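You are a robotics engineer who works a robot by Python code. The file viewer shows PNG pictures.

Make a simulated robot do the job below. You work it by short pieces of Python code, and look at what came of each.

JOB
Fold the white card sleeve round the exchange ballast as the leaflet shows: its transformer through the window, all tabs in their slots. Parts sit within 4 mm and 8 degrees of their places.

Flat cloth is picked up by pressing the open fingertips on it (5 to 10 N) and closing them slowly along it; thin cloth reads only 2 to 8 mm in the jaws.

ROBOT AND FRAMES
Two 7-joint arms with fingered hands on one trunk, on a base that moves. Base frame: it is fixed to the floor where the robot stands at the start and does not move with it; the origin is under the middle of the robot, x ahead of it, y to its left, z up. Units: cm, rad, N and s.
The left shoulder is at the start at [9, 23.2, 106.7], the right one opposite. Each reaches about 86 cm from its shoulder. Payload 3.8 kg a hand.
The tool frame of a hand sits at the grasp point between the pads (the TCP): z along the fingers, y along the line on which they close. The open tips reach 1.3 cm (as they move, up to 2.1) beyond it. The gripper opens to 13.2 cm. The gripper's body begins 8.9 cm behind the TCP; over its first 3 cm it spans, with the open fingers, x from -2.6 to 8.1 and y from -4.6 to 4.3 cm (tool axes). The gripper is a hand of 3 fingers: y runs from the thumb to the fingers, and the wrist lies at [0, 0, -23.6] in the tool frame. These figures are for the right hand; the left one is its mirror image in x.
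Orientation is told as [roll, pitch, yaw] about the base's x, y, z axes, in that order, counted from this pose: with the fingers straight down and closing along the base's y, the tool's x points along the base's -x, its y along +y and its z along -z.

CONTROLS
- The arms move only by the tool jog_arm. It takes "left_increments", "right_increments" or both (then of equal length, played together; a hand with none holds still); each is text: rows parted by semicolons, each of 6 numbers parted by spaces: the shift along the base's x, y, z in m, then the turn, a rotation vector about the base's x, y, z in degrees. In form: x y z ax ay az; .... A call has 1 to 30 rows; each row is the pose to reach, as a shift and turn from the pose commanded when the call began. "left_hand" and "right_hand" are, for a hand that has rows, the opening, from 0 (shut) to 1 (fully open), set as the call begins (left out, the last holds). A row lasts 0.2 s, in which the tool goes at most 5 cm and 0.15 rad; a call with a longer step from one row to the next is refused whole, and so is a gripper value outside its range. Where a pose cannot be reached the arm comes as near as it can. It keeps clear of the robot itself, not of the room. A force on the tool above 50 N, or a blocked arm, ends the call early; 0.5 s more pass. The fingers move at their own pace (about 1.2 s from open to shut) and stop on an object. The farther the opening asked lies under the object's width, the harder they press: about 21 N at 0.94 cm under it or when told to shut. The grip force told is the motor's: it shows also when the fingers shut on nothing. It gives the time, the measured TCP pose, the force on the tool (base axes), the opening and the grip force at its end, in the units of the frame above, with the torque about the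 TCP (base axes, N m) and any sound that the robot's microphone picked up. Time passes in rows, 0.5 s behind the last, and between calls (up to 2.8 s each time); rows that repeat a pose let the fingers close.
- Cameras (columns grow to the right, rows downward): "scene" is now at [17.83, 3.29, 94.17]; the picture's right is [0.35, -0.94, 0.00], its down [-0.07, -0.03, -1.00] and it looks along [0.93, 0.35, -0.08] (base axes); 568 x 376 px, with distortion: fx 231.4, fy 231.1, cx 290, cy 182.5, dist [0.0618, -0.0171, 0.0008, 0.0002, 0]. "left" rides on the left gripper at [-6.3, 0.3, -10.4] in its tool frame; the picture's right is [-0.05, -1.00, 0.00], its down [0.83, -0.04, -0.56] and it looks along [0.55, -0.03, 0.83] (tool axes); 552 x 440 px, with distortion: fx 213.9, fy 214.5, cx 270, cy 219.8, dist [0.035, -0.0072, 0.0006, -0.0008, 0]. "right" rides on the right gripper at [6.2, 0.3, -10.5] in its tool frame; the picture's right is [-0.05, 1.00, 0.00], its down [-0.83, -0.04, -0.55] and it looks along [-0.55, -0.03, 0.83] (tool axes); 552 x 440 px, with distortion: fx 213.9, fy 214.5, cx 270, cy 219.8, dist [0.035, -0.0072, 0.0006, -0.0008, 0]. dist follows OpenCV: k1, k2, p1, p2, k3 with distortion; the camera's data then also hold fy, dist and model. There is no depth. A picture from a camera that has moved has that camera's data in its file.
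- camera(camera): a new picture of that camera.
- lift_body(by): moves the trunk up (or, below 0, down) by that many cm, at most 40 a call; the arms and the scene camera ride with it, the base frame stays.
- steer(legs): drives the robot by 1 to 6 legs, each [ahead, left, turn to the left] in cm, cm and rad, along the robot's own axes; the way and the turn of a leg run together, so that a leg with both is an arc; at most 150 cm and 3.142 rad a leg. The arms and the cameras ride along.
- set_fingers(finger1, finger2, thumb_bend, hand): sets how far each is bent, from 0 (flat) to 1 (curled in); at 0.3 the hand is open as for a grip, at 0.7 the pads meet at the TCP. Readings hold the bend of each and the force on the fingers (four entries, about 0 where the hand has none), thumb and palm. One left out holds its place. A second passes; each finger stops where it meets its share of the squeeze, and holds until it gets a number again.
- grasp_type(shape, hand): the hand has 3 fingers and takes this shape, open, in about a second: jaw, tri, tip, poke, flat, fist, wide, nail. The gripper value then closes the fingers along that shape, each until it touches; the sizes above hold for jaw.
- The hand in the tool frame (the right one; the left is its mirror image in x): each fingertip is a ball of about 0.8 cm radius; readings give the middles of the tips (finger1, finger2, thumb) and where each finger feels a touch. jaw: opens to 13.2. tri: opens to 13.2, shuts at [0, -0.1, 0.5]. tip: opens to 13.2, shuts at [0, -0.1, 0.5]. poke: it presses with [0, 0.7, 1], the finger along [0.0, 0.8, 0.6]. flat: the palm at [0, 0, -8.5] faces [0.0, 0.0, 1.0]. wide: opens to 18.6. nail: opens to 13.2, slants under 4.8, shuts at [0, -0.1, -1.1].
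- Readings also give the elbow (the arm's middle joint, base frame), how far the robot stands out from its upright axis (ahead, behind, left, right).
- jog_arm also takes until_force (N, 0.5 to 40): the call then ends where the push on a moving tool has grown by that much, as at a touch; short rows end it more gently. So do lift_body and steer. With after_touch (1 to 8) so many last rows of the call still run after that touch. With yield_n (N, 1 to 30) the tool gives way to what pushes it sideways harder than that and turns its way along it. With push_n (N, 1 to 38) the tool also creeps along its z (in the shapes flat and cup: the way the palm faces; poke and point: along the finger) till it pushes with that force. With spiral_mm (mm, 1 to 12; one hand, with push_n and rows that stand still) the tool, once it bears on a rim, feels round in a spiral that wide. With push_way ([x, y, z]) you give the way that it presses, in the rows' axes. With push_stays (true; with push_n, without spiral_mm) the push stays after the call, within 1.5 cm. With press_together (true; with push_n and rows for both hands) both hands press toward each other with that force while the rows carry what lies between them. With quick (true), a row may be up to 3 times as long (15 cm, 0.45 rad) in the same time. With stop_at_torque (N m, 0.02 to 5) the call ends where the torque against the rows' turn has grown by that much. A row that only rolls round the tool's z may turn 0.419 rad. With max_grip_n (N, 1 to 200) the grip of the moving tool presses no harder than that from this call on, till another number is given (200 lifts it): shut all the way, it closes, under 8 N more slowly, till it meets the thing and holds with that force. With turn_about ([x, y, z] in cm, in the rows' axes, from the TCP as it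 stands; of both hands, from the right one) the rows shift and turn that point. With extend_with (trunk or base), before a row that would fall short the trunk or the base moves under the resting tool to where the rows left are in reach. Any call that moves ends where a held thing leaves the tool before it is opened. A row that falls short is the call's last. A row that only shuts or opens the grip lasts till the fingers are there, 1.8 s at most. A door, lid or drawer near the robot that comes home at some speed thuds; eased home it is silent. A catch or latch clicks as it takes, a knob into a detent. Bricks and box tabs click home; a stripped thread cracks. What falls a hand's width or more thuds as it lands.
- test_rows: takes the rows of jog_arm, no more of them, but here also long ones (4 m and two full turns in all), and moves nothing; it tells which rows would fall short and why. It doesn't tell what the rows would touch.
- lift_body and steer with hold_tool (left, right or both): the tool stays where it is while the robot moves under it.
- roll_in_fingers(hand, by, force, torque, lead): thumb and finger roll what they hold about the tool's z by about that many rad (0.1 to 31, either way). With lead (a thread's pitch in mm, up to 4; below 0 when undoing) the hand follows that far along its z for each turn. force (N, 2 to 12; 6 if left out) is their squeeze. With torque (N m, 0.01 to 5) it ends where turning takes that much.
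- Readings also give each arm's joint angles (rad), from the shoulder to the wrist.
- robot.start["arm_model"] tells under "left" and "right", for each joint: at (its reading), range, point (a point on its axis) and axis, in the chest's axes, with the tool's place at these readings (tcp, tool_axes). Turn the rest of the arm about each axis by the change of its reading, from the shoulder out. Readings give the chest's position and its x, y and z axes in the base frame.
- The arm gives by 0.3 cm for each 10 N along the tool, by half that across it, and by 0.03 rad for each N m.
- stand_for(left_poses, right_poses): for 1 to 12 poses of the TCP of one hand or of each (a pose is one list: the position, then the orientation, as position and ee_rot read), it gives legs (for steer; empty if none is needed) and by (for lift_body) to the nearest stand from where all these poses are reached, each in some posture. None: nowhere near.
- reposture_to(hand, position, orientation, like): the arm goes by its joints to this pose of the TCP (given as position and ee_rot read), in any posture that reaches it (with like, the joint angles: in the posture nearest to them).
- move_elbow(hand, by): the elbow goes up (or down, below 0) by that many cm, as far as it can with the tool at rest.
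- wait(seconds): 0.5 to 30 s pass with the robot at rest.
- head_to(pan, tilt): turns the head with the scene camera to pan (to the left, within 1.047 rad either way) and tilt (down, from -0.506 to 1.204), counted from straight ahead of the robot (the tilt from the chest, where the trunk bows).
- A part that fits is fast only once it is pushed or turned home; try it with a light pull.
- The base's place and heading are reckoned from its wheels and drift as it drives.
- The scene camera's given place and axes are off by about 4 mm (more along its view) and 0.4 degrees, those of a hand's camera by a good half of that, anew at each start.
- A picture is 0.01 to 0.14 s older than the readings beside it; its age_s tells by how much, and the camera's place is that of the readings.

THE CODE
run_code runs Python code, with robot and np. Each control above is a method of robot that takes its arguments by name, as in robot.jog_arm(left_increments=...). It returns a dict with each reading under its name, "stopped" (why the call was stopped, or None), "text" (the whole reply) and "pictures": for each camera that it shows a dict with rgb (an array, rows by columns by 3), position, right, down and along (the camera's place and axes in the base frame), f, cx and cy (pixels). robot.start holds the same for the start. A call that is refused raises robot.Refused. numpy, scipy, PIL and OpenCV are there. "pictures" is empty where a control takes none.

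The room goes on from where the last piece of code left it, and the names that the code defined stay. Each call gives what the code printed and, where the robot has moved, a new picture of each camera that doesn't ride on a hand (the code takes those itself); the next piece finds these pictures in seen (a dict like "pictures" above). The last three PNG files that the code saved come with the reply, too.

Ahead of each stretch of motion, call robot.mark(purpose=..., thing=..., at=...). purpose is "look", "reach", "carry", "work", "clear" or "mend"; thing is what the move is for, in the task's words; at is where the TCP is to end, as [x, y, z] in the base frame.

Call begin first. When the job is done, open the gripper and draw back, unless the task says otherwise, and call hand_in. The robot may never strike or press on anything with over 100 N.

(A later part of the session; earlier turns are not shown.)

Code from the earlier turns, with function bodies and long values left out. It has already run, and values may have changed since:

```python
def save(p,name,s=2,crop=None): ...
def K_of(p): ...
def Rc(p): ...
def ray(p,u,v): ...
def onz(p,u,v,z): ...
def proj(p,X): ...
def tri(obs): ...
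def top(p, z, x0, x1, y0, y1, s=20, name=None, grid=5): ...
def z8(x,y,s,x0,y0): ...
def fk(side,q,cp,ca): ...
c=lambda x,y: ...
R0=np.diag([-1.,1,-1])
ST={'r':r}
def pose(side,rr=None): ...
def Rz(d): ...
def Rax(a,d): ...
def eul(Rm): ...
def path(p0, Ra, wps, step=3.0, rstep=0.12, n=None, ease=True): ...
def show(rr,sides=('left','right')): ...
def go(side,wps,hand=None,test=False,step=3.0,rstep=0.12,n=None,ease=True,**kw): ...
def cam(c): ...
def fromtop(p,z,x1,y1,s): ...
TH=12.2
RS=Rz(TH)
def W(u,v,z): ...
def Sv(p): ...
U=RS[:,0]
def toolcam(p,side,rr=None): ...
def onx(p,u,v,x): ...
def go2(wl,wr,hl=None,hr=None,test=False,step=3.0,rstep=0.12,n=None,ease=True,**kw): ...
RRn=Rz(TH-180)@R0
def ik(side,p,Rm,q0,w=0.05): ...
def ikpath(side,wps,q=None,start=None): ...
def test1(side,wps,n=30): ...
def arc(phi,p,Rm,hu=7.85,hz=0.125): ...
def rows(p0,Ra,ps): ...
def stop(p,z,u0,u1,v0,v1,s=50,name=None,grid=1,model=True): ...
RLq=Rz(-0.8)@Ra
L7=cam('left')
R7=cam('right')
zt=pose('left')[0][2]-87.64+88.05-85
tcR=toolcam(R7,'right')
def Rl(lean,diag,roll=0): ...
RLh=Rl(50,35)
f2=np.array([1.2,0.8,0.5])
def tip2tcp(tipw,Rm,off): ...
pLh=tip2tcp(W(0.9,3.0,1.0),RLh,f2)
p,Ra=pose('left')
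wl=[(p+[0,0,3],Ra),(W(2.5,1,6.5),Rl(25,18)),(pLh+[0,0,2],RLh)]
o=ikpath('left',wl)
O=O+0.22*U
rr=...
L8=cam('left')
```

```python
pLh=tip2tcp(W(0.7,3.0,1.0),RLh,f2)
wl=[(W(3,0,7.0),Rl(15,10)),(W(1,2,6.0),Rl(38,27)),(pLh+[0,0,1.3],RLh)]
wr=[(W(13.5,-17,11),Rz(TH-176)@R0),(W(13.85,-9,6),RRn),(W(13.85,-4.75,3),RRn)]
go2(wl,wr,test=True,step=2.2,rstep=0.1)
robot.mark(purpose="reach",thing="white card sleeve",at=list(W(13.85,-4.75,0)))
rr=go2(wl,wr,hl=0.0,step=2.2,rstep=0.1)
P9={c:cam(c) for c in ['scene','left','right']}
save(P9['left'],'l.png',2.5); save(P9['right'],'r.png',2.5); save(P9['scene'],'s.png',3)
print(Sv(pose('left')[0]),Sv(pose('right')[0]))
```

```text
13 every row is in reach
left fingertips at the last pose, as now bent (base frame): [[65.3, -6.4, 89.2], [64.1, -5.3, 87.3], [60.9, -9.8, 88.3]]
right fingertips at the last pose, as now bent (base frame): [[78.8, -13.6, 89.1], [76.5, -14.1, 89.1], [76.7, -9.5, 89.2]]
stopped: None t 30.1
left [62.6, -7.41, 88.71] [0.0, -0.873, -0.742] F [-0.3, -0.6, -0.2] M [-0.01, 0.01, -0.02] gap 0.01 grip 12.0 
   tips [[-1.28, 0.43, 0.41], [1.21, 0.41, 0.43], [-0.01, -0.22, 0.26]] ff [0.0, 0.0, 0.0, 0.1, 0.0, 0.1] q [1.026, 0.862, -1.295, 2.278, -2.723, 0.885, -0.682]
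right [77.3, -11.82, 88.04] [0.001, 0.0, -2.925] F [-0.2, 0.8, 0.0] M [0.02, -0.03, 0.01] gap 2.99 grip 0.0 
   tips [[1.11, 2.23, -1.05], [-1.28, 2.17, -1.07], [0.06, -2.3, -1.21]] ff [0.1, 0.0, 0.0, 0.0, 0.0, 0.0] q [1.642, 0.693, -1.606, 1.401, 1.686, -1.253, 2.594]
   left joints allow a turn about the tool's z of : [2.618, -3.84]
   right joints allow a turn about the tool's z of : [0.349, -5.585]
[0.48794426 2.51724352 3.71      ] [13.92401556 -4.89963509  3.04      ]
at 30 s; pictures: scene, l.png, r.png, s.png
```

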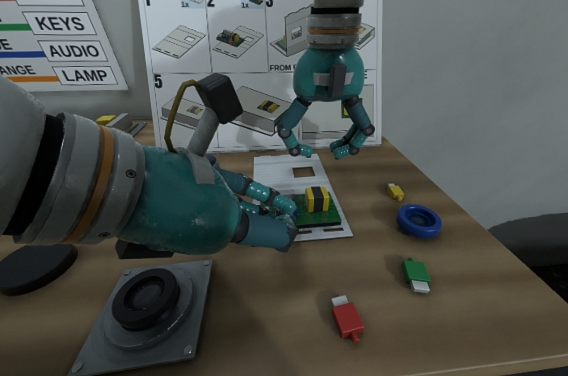

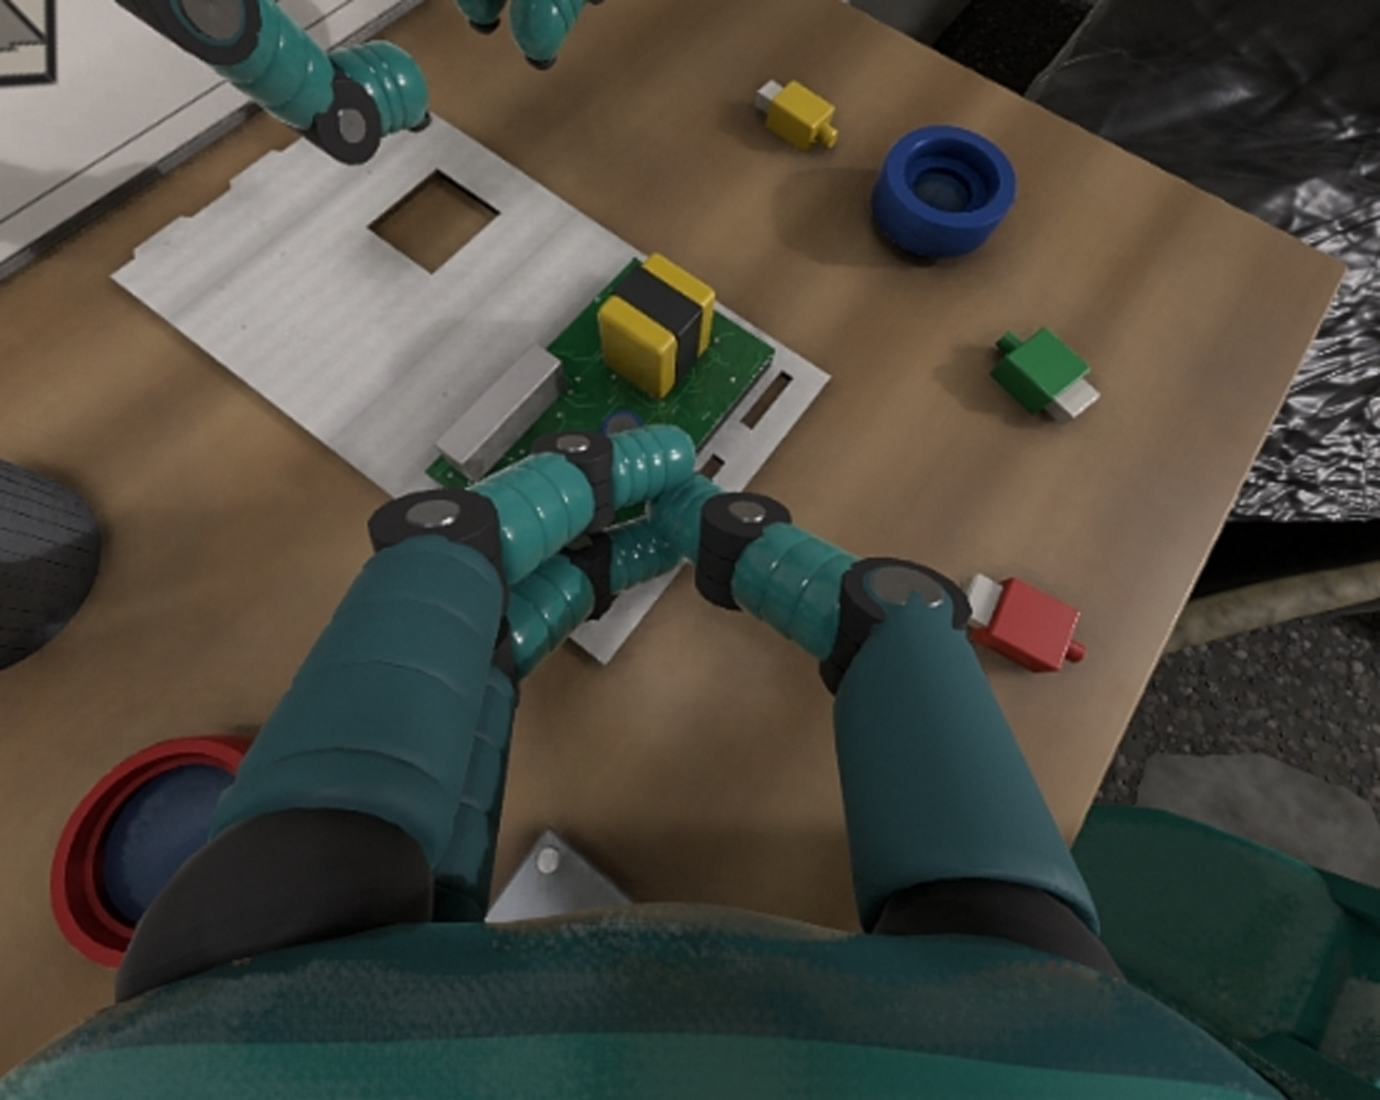

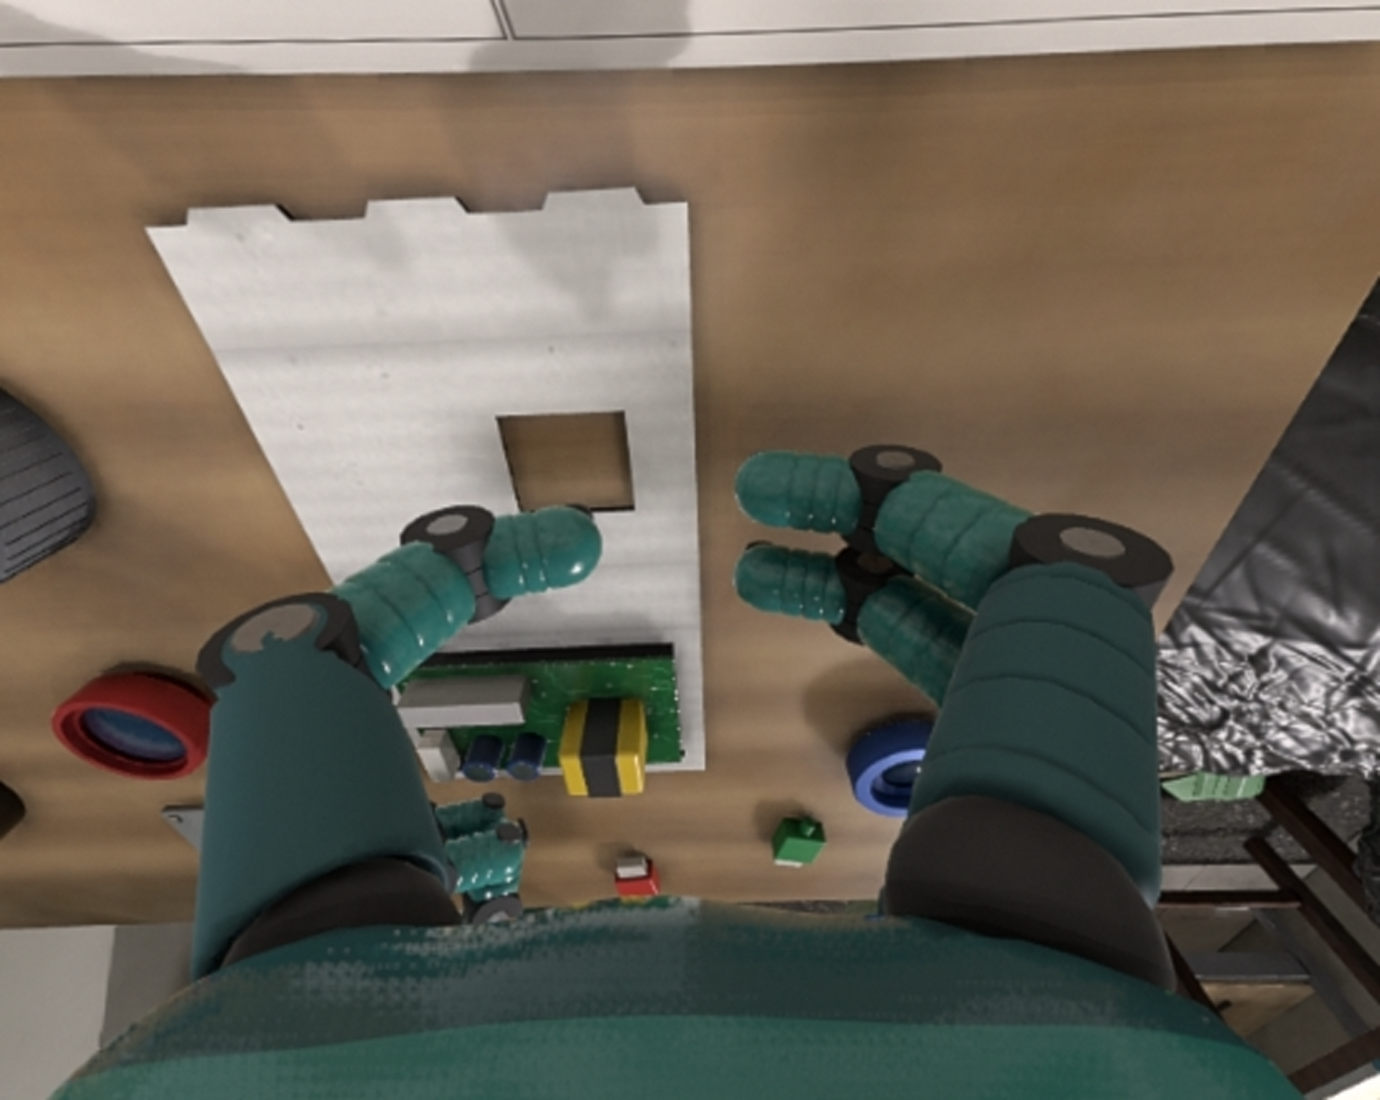

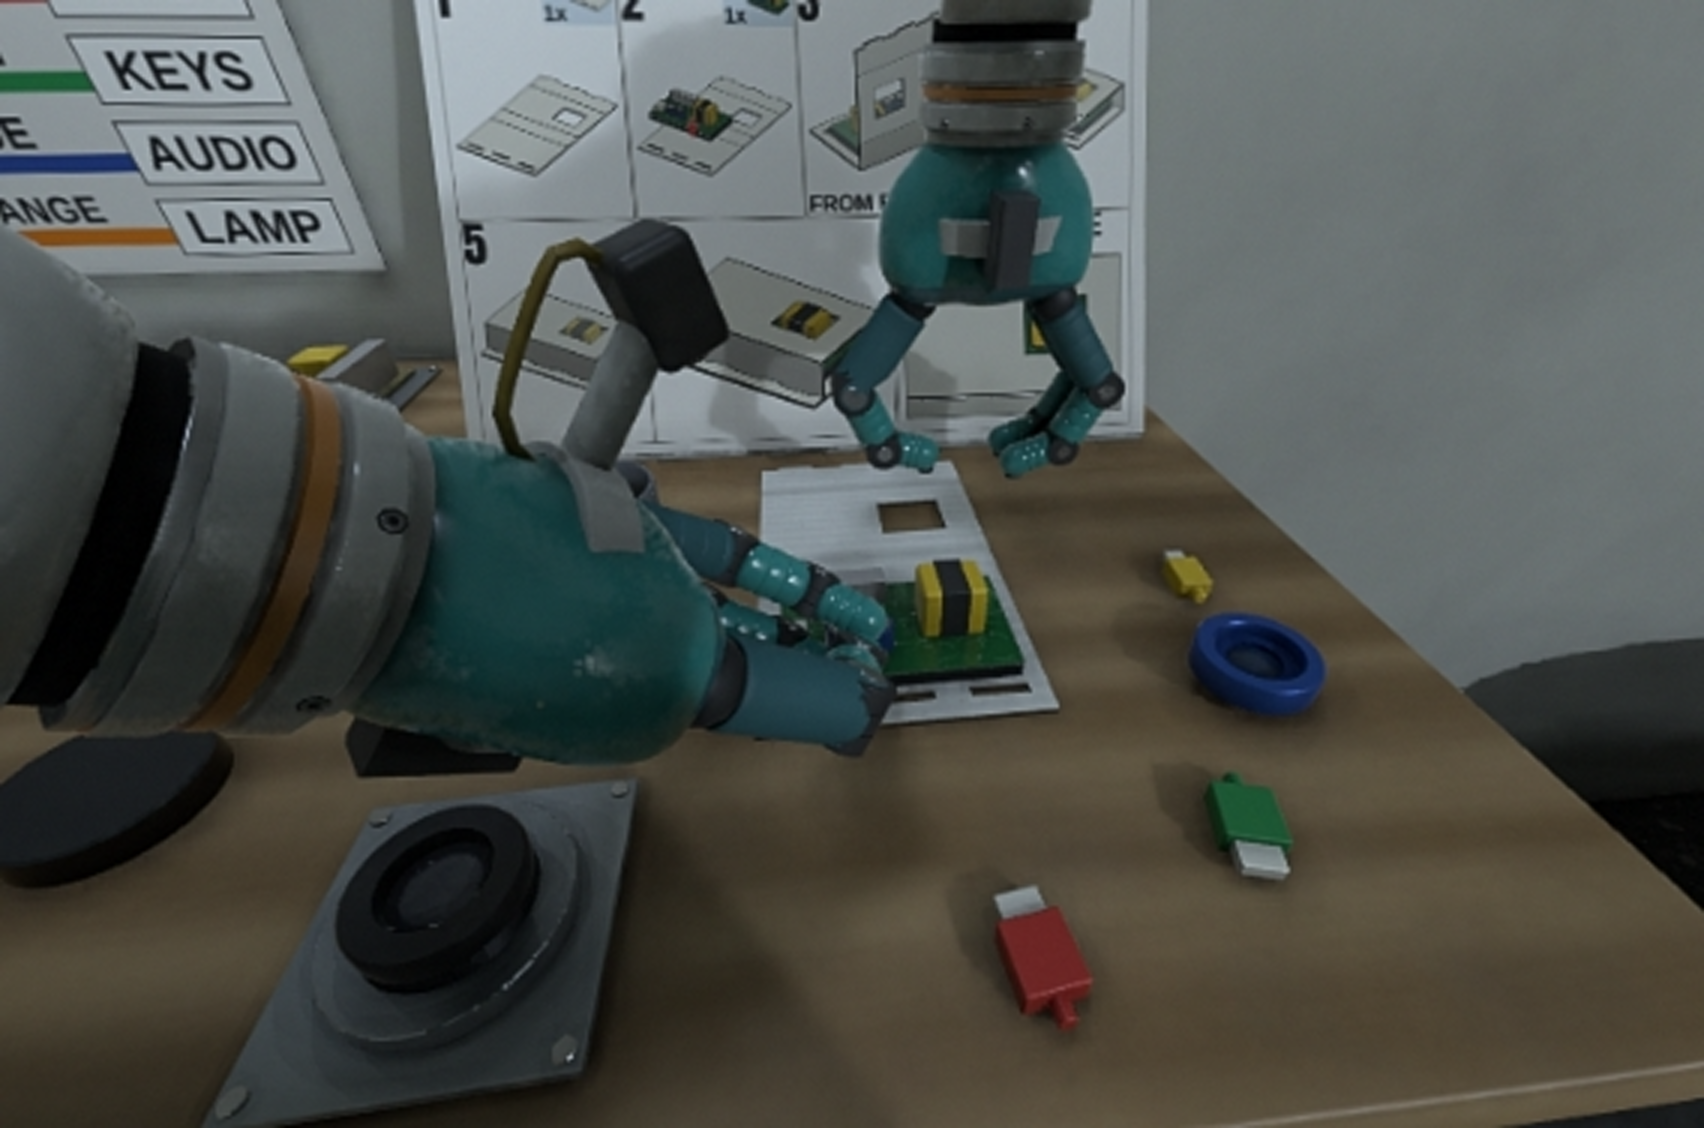

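```python
stop(P9['right'],0.2,-1,21,-8,7,55,'r.png'); stop(P9['left'],0.2,-2,21,-8,7,55,'l.png')
def tips(side,rr=None):
    rr=rr or ST['r']; p,Rm=pose(side,rr); return np.array([Sv(p+Rm@np.array(t)) for t in rr[side+'_fingertips']]).round(2)
print(tips('left'),tips('right'))
```

```text
[[1.5  1.84 4.43]
 [0.56 3.12 2.51]
 [0.43 2.22 3.55]] [[15.04 -7.12  4.09]
 [12.65 -7.07  4.11]
 [13.98 -2.6   4.25]]
at 30 s; pictures: r.png, l.png
```

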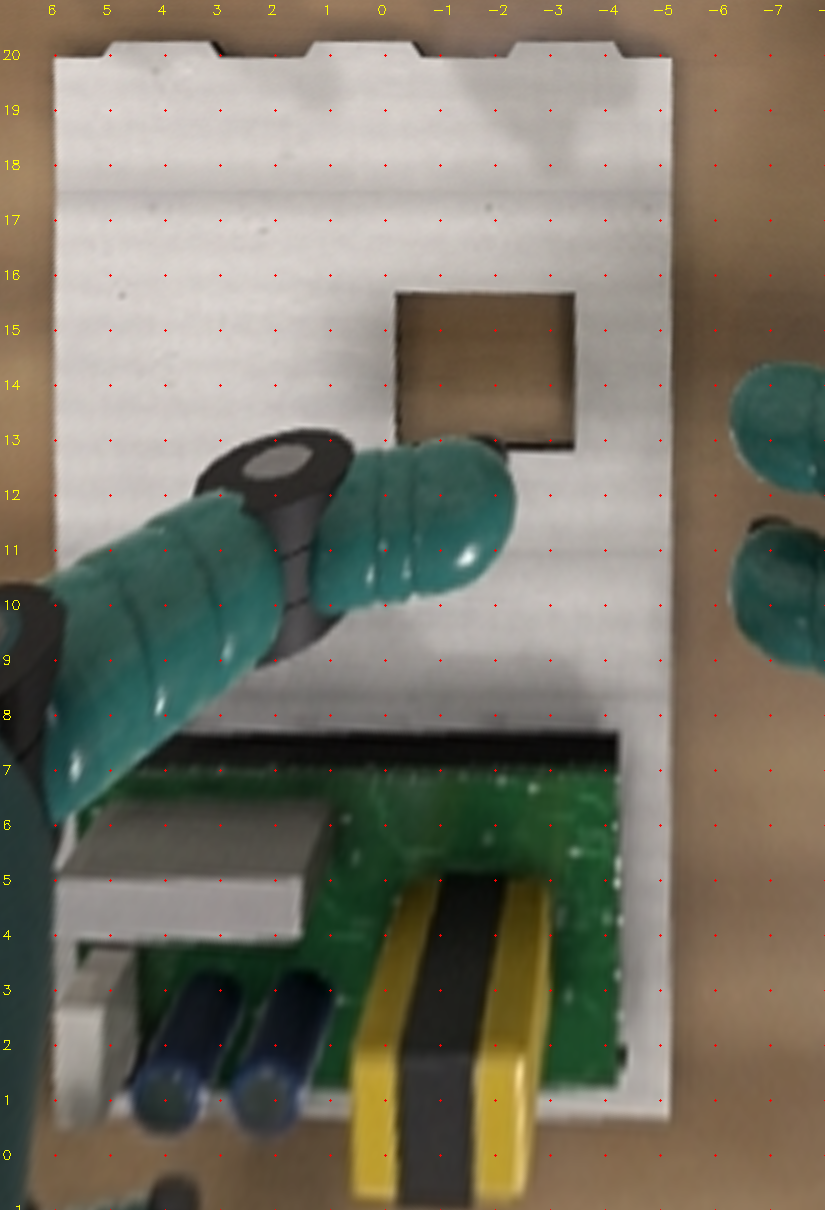

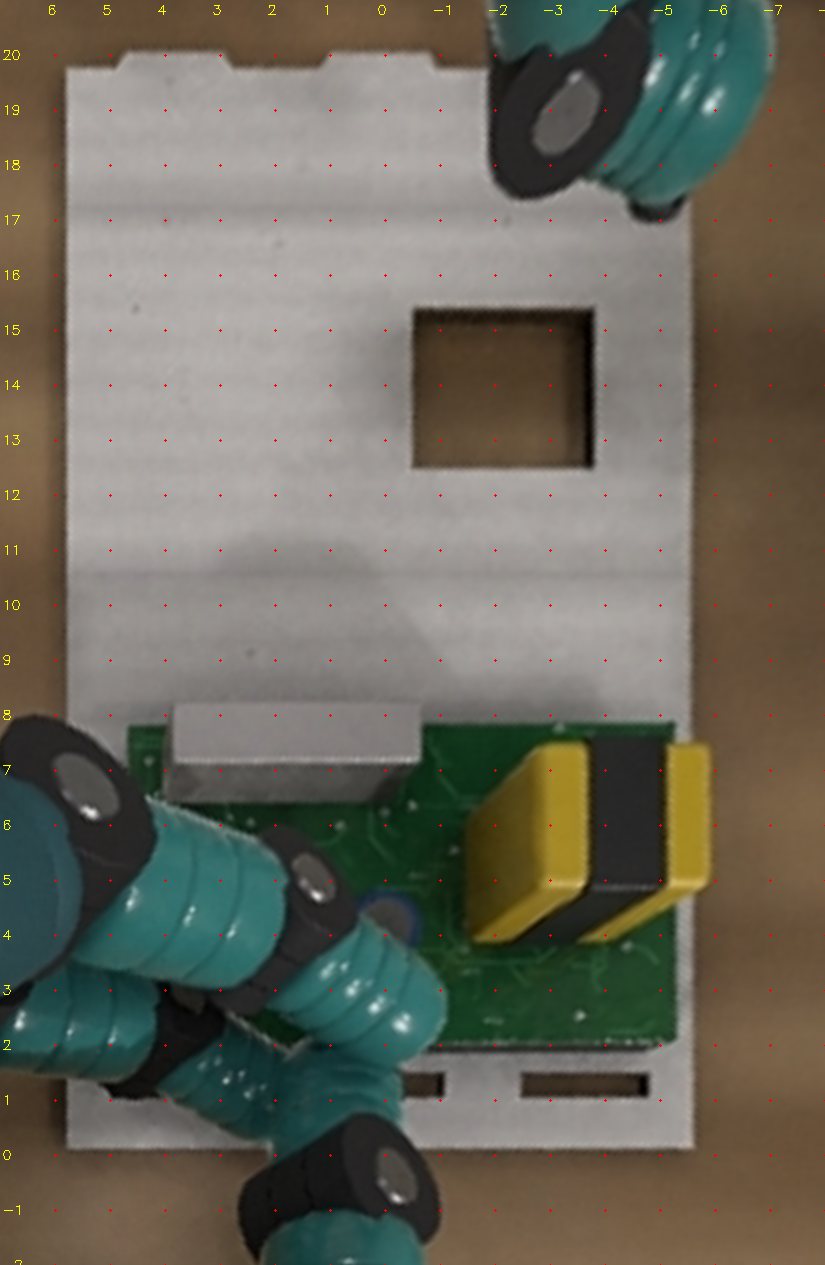

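```python
robot.mark(purpose="reach",thing="white card sleeve",at=list(W(13.97,-4.65,-0.2)))
pl,Rlm=pose('left'); tl=tips('left')[1]
rr=go2([(pl+RS@(np.array([0.72,3.0,1.2])-tl),Rlm)],[(W(13.97,-4.65,1.5),RRn),(W(13.97,-4.65,0.35),RRn)],n=5)
print(tips('left'),tips('right'))
if not rr['stopped']:
    robot.mark(purpose="work",thing="white card sleeve",at=list(pose('left')[0]))
    rr=robot.jog_arm(left_increments='; '.join(['0 0 0 0 0 0']*4),push_n=5,push_way=[0,0,-1],push_stays=True); ST['r']=rr; show(rr)
    print(tips('left'),tips('right'))
P10={c:cam(c) for c in ['left','right']}
save(P10['left'],'l.png',2.5); save(P10['right'],'r.png',5,(150,120,400,320))
```

```text
stopped: None t 31.5
left [62.77, -7.62, 87.25] [0.002, -0.871, -0.744] F [0.0, 2.5, 4.6] M [0.05, 0.01, 0.04] gap 0.01 grip 12.2 
   tips [[-1.28, 0.43, 0.41], [1.21, 0.41, 0.43], [-0.01, -0.22, 0.26]] ff [0.0, 0.2, 0.0, 0.0, 0.1, 0.0] q [1.002, 0.845, -1.306, 2.246, -2.751, 0.867, -0.691]
right [77.16, -11.45, 85.25] [0.001, 0.0, -2.923] F [0.4, -0.3, -0.7] M [0.01, 0.0, 0.01] gap 2.99 grip 0.0 
   tips [[1.11, 2.23, -1.05], [-1.28, 2.17, -1.07], [0.06, -2.3, -1.21]] ff [0.1, 0.0, 0.0, 0.1, 0.0, 0.1] q [1.599, 0.658, -1.614, 1.367, 1.655, -1.22, 2.59]
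   left joints allow a turn about the tool's z of : [2.443, -3.665]
   right joints allow a turn about the tool's z of : [0.349, -5.585]
[[1.62 1.59 2.97]
 [0.69 2.88 1.05]
 [0.55 1.98 2.09]] [[14.99 -6.73  1.3 ]
 [12.6  -6.68  1.32]
 [13.91 -2.21  1.46]]
stopped: None t 32.5
left [62.77, -7.62, 87.24] [0.003, -0.876, -0.744] F [-1.1, 1.6, 5.0] M [0.04, 0.02, -0.01] gap 0.01 grip 11.8 
   tips [[-1.28, 0.43, 0.41], [1.21, 0.41, 0.43], [-0.01, -0.22, 0.26]] ff [0.0, 9.6, 0.0, 0.0, 0.0, 0.0] q [1.002, 0.845, -1.306, 2.246, -2.752, 0.866, -0.691]
right [77.15, -11.45, 85.26] [0.001, 0.0, -2.923] F [-0.1, 0.6, -0.7] M [-0.02, -0.01, -0.03] gap 2.99 grip 0.0 
   tips [[1.11, 2.23, -1.05], [-1.28, 2.17, -1.07], [0.06, -2.3, -1.21]] ff [0.1, 0.0, 0.1, 0.0, 0.1, 0.1] q [1.6, 0.658, -1.614, 1.367, 1.655, -1.22, 2.59]
   left_mean force : [0.29, 0.89, 4.99]
   left_still pressing with : 5
   left_touch : [None, [1.18, 0.0, 0.83], None]
   right_mean force : [-0.12, 0.07, -0.11]
   left joints allow a turn about the tool's z of : [2.443, -3.665]
[[1.62 1.6  2.96]
 [0.69 2.88 1.04]
 [0.55 1.98 2.08]] [[14.98 -6.73  1.31]
 [12.59 -6.68  1.33]
 [13.9  -2.2   1.47]]
at 33 s; pictures: scene, l.png, r.png
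```

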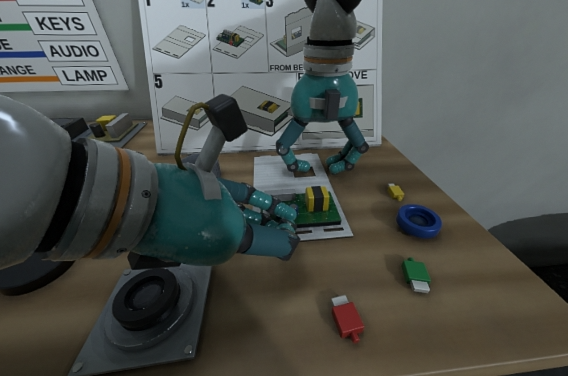

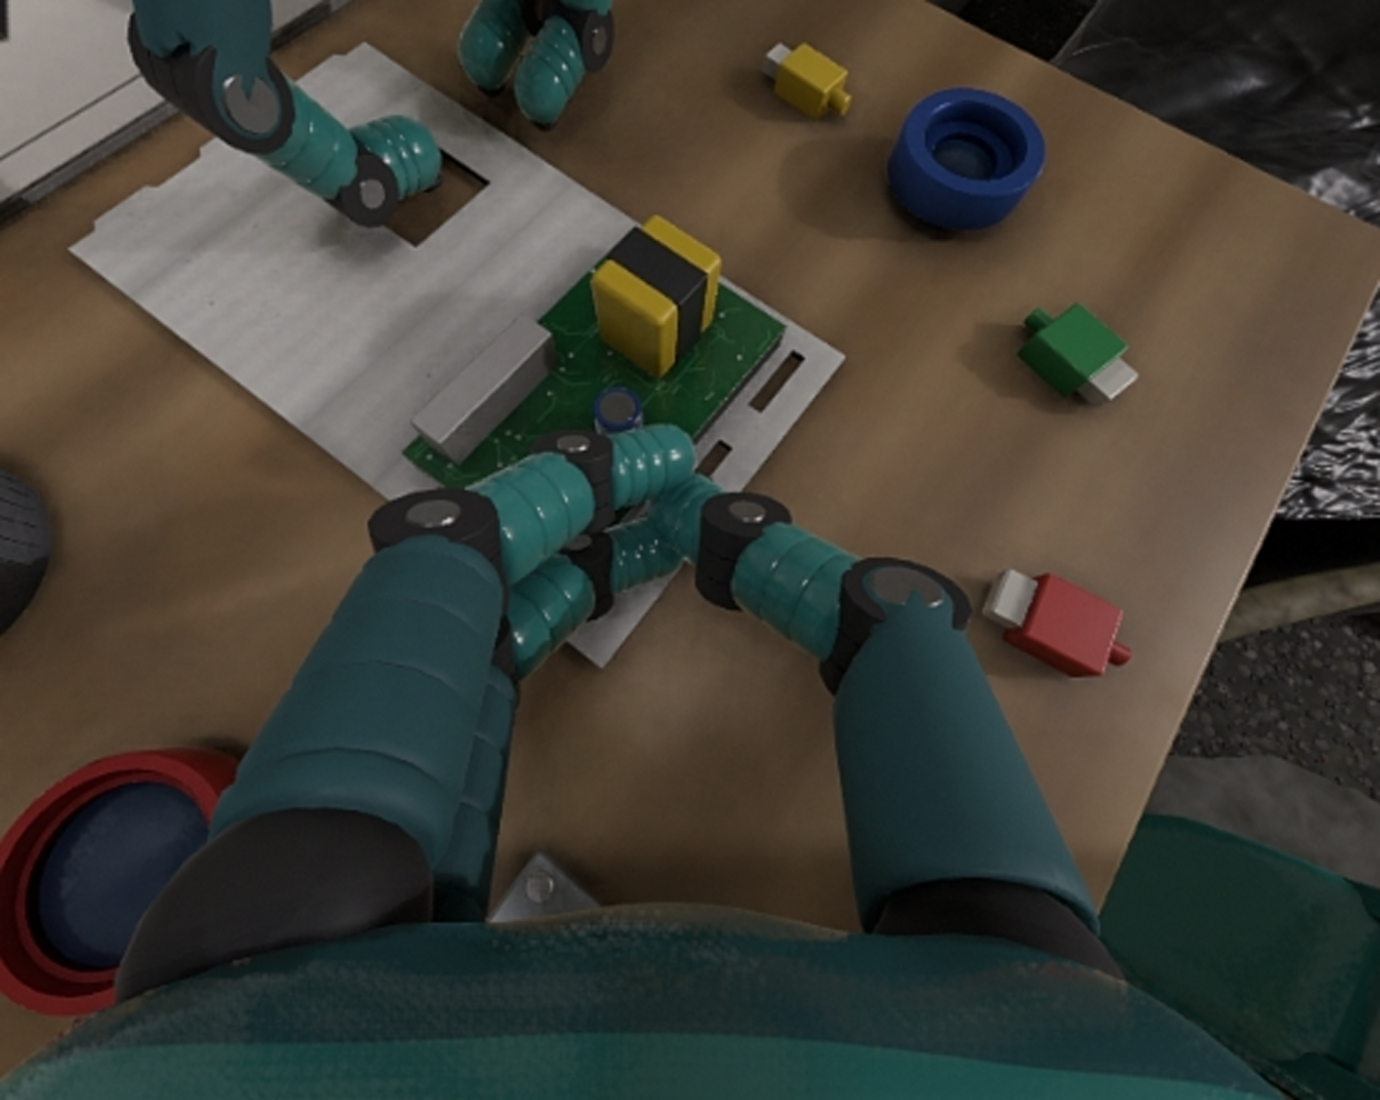

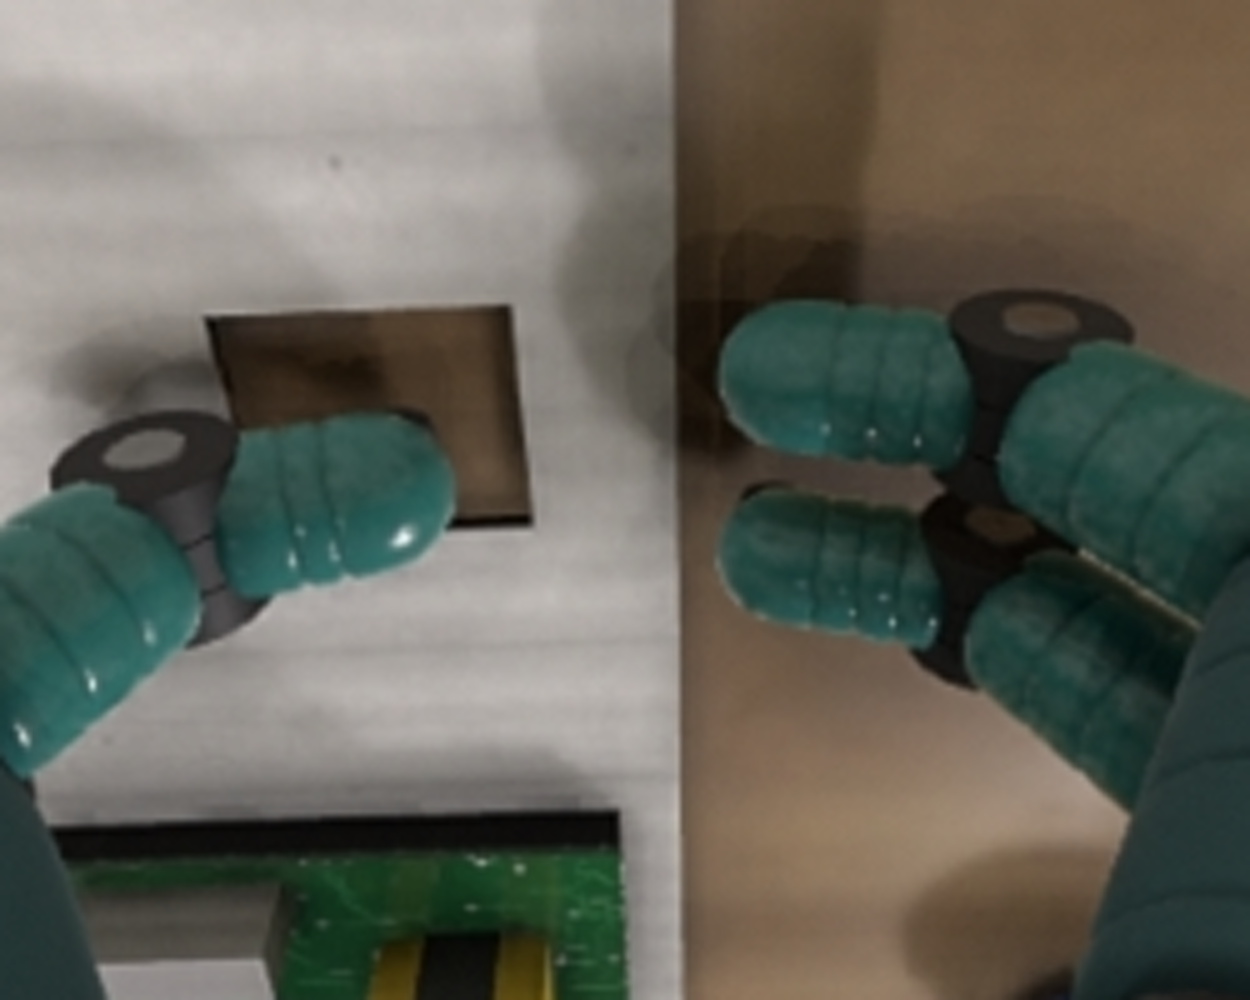

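```python
d=RS@np.array([0.05,-0.15,0])/100
row='%.5f %.5f %.5f 0 0 0'%(d[0],d[1],-0.001)
rr=robot.jog_arm(right_increments='; '.join([row]*6),push_n=3); ST['r']=rr; show(rr); print(tips('right'))
ok=rr.get('right_mean force',[0,0,0])[2]>2
if ok:
    rr=robot.jog_arm(right_increments='; '.join(['0 0 0 0 0 0']*4),right_hand=0.0,max_grip_n=5,push_n=3); ST['r']=rr; show(rr); print(tips('right'))
P11={c:cam(c) for c in ['left','right','scene']}
save(P11['left'],'l.png',6,(60,0,300,160)); save(P11['right'],'r.png',5,(150,120,400,320)); save(P11['scene'],'s.png',10,(250,120,380,200))
```

```text
stopped: None t 34.1
left [62.77, -7.62, 87.24] [0.003, -0.876, -0.744] F [0.2, 1.0, 5.6] M [0.05, -0.01, 0.03] gap 0.01 grip 11.5 
   tips [[-1.28, 0.43, 0.41], [1.22, 0.42, 0.24], [-0.01, -0.22, 0.26]] ff [0.0, 9.7, 0.0, 0.0, 0.1, 0.1] q [1.002, 0.845, -1.306, 2.246, -2.752, 0.864, -0.691]
right [77.21, -11.51, 84.76] [0.001, 0.0, -2.923] F [0.5, 0.9, 3.3] M [0.0, 0.03, 0.01] gap 2.99 grip 0.2 
   tips [[1.11, 2.23, -1.05], [-1.28, 2.17, -1.07], [0.06, -2.3, -1.21]] ff [1.2, 1.2, 0.1, 0.1, 1.1, 0.1] q [1.588, 0.654, -1.616, 1.36, 1.648, -1.213, 2.587]
   left_mean force : [-0.12, 0.86, 5.01]
   left_still pressing with : 5
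   left_touch : [None, [1.22, 0.12, 0.8], None]
   right_mean force : [-0.31, 0.11, 1.48]
   right_touch : [[1.17, 1.86, -0.27], [-1.24, 1.79, -0.31], [-0.02, -2.3, -0.31]]
   right joints allow a turn about the tool's z of : [0.349, -5.585]
[[15.02 -6.8   0.81]
 [12.63 -6.75  0.83]
 [13.95 -2.28  0.97]]
at 34 s; pictures: scene, l.png, r.png, s.png
```

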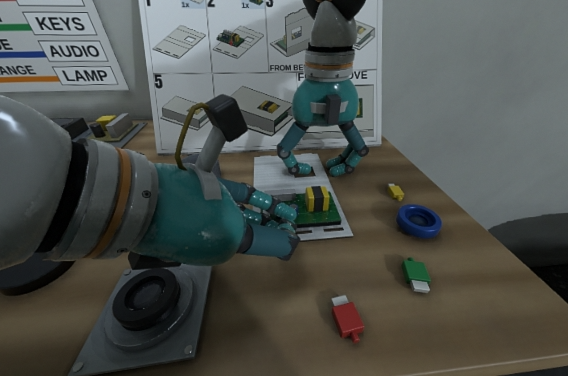

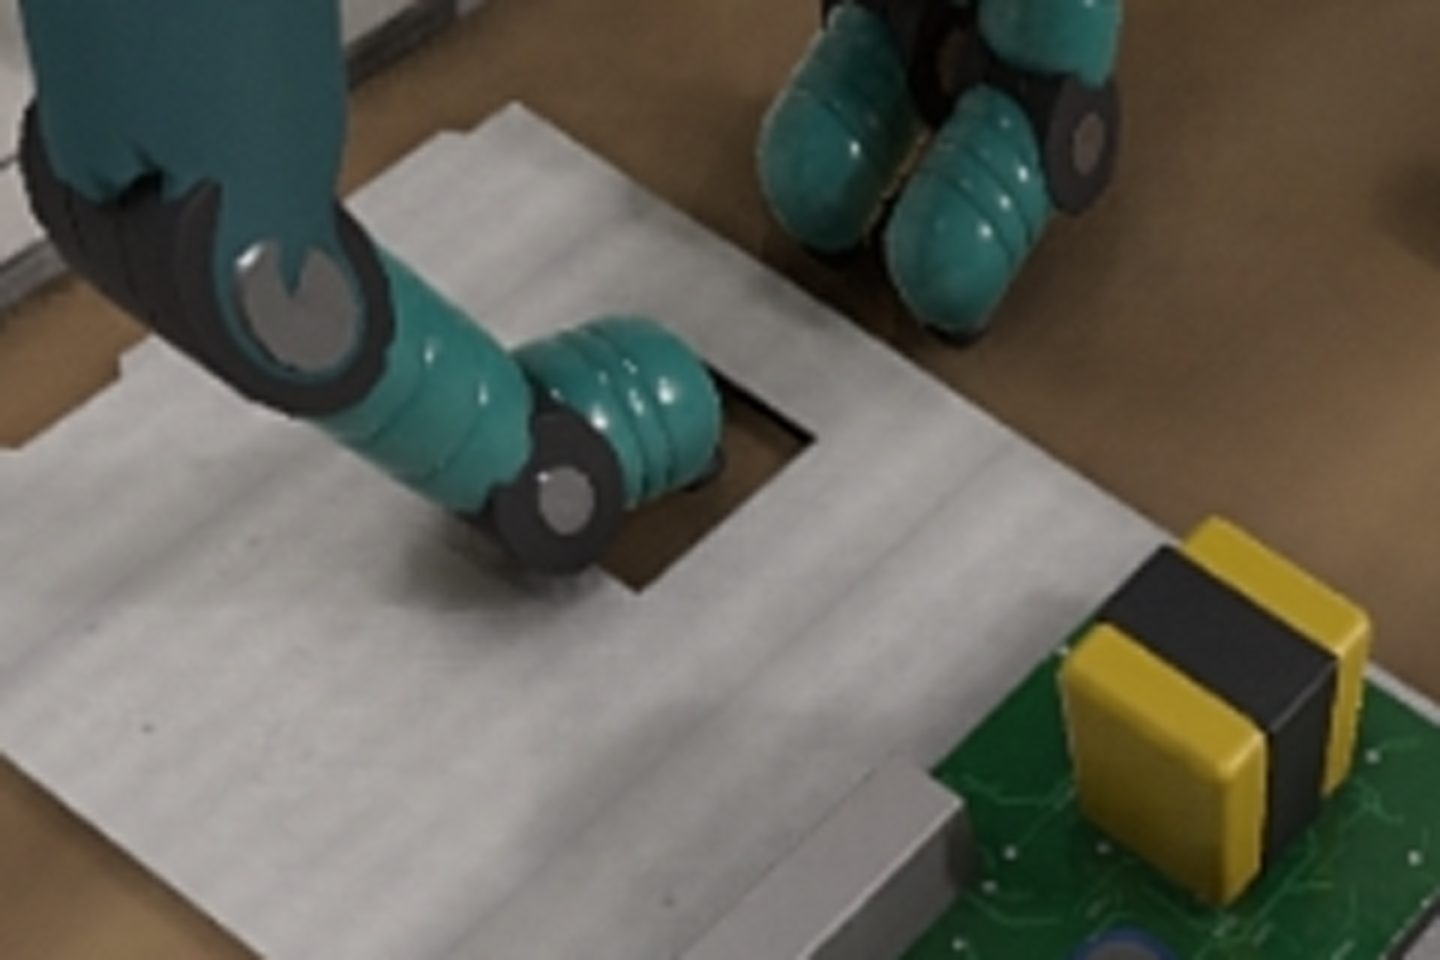

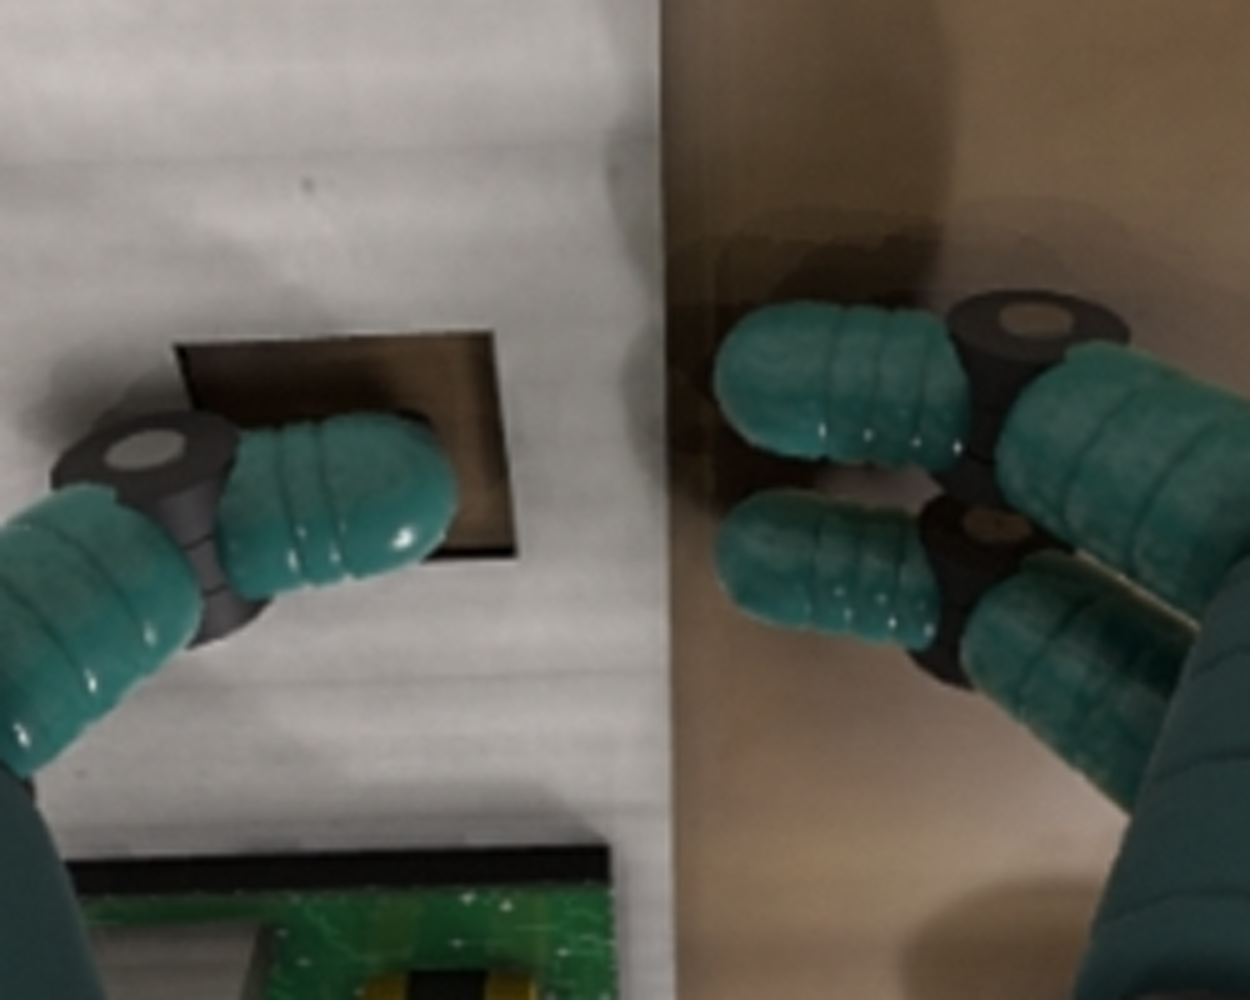

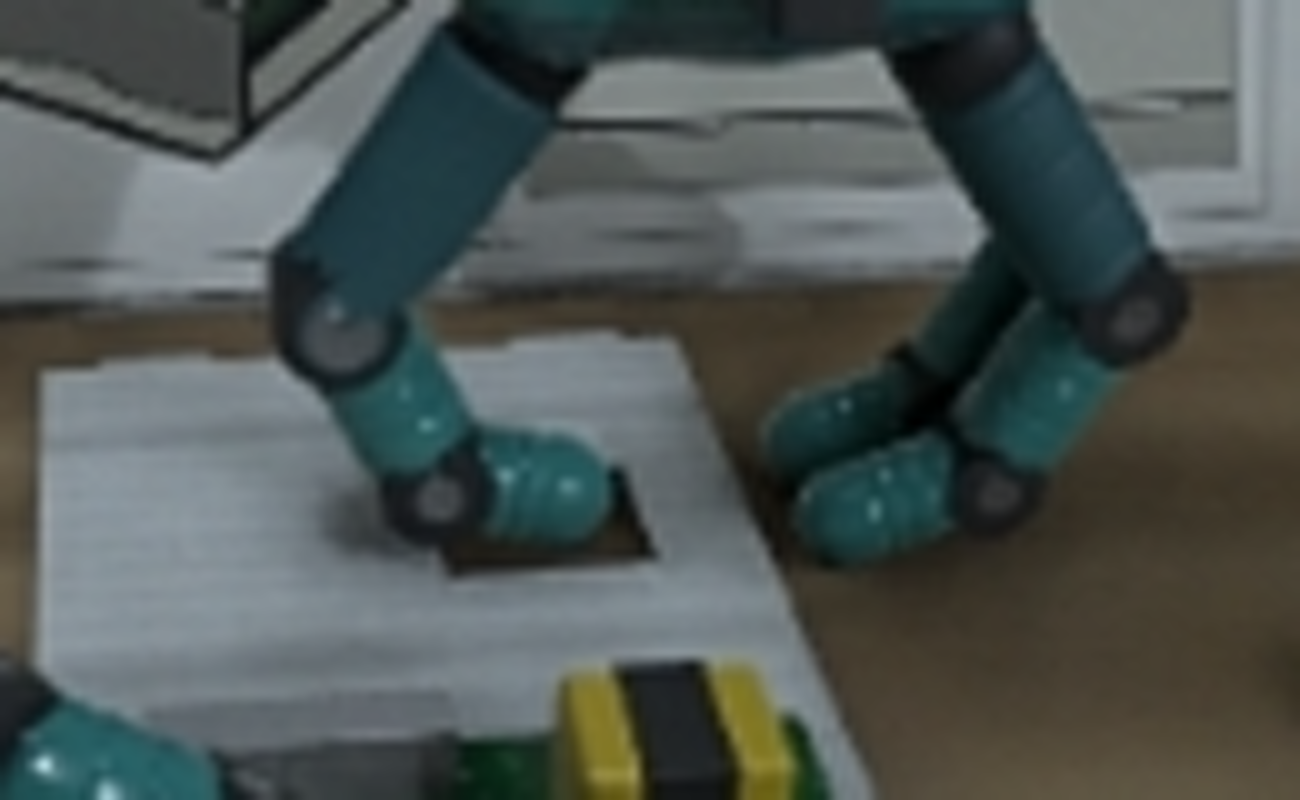

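```python
robot.mark(purpose="work",thing="white card sleeve",at=list(pose('right')[0]))
rr=robot.jog_arm(right_increments='; '.join(['0 0 0 0 0 0']*5),right_hand=0.0,max_grip_n=5,push_n=3); ST['r']=rr; show(rr); print(tips('right'))
P11={c:cam(c) for c in ['left','right','scene']}
save(P11['left'],'l.png',6,(60,0,300,160)); save(P11['right'],'r.png',5,(150,120,400,320)); save(P11['scene'],'s.png',10,(250,120,380,200))
```

```text
stopped: None t 35.5
left [62.76, -7.62, 87.24] [0.004, -0.872, -0.746] F [-0.6, 1.2, 4.4] M [0.03, 0.01, 0.0] gap 0.01 grip 12.0 
   tips [[-1.28, 0.43, 0.41], [1.22, 0.42, 0.24], [-0.01, -0.22, 0.26]] ff [0.0, 9.1, 0.0, 0.0, 0.1, 0.0] q [1.002, 0.846, -1.304, 2.248, -2.752, 0.866, -0.691]
right [77.2, -11.61, 84.7] [0.001, 0.0, -2.923] F [0.8, -1.7, 0.8] M [0.01, -0.01, -0.01] gap 1.26 grip 4.9 
   tips [[1.17, 1.32, -1.07], [-1.15, 1.25, -1.03], [0.11, -1.74, -1.31]] ff [2.3, 2.4, 0.1, 0.0, 3.1, 0.0] q [1.59, 0.656, -1.616, 1.361, 1.648, -1.215, 2.587]
   left_mean force : [-0.15, 0.81, 4.81]
   left_still pressing with : 5
   left_touch : [None, [1.07, 0.05, 0.8], None]
   right_mean force : [0.74, -0.6, 2.86]
   right_touch : [[1.09, 0.68, -0.61], [-1.22, 0.66, -0.58], [0.08, -0.94, -0.47]]
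   right joints allow a turn about the tool's z of : [0.349, -5.585]
[[15.05 -5.99  0.77]
 [12.73 -5.93  0.73]
 [13.97 -2.93  1.01]]
at 36 s; pictures: scene, l.png, r.png, s.png
```

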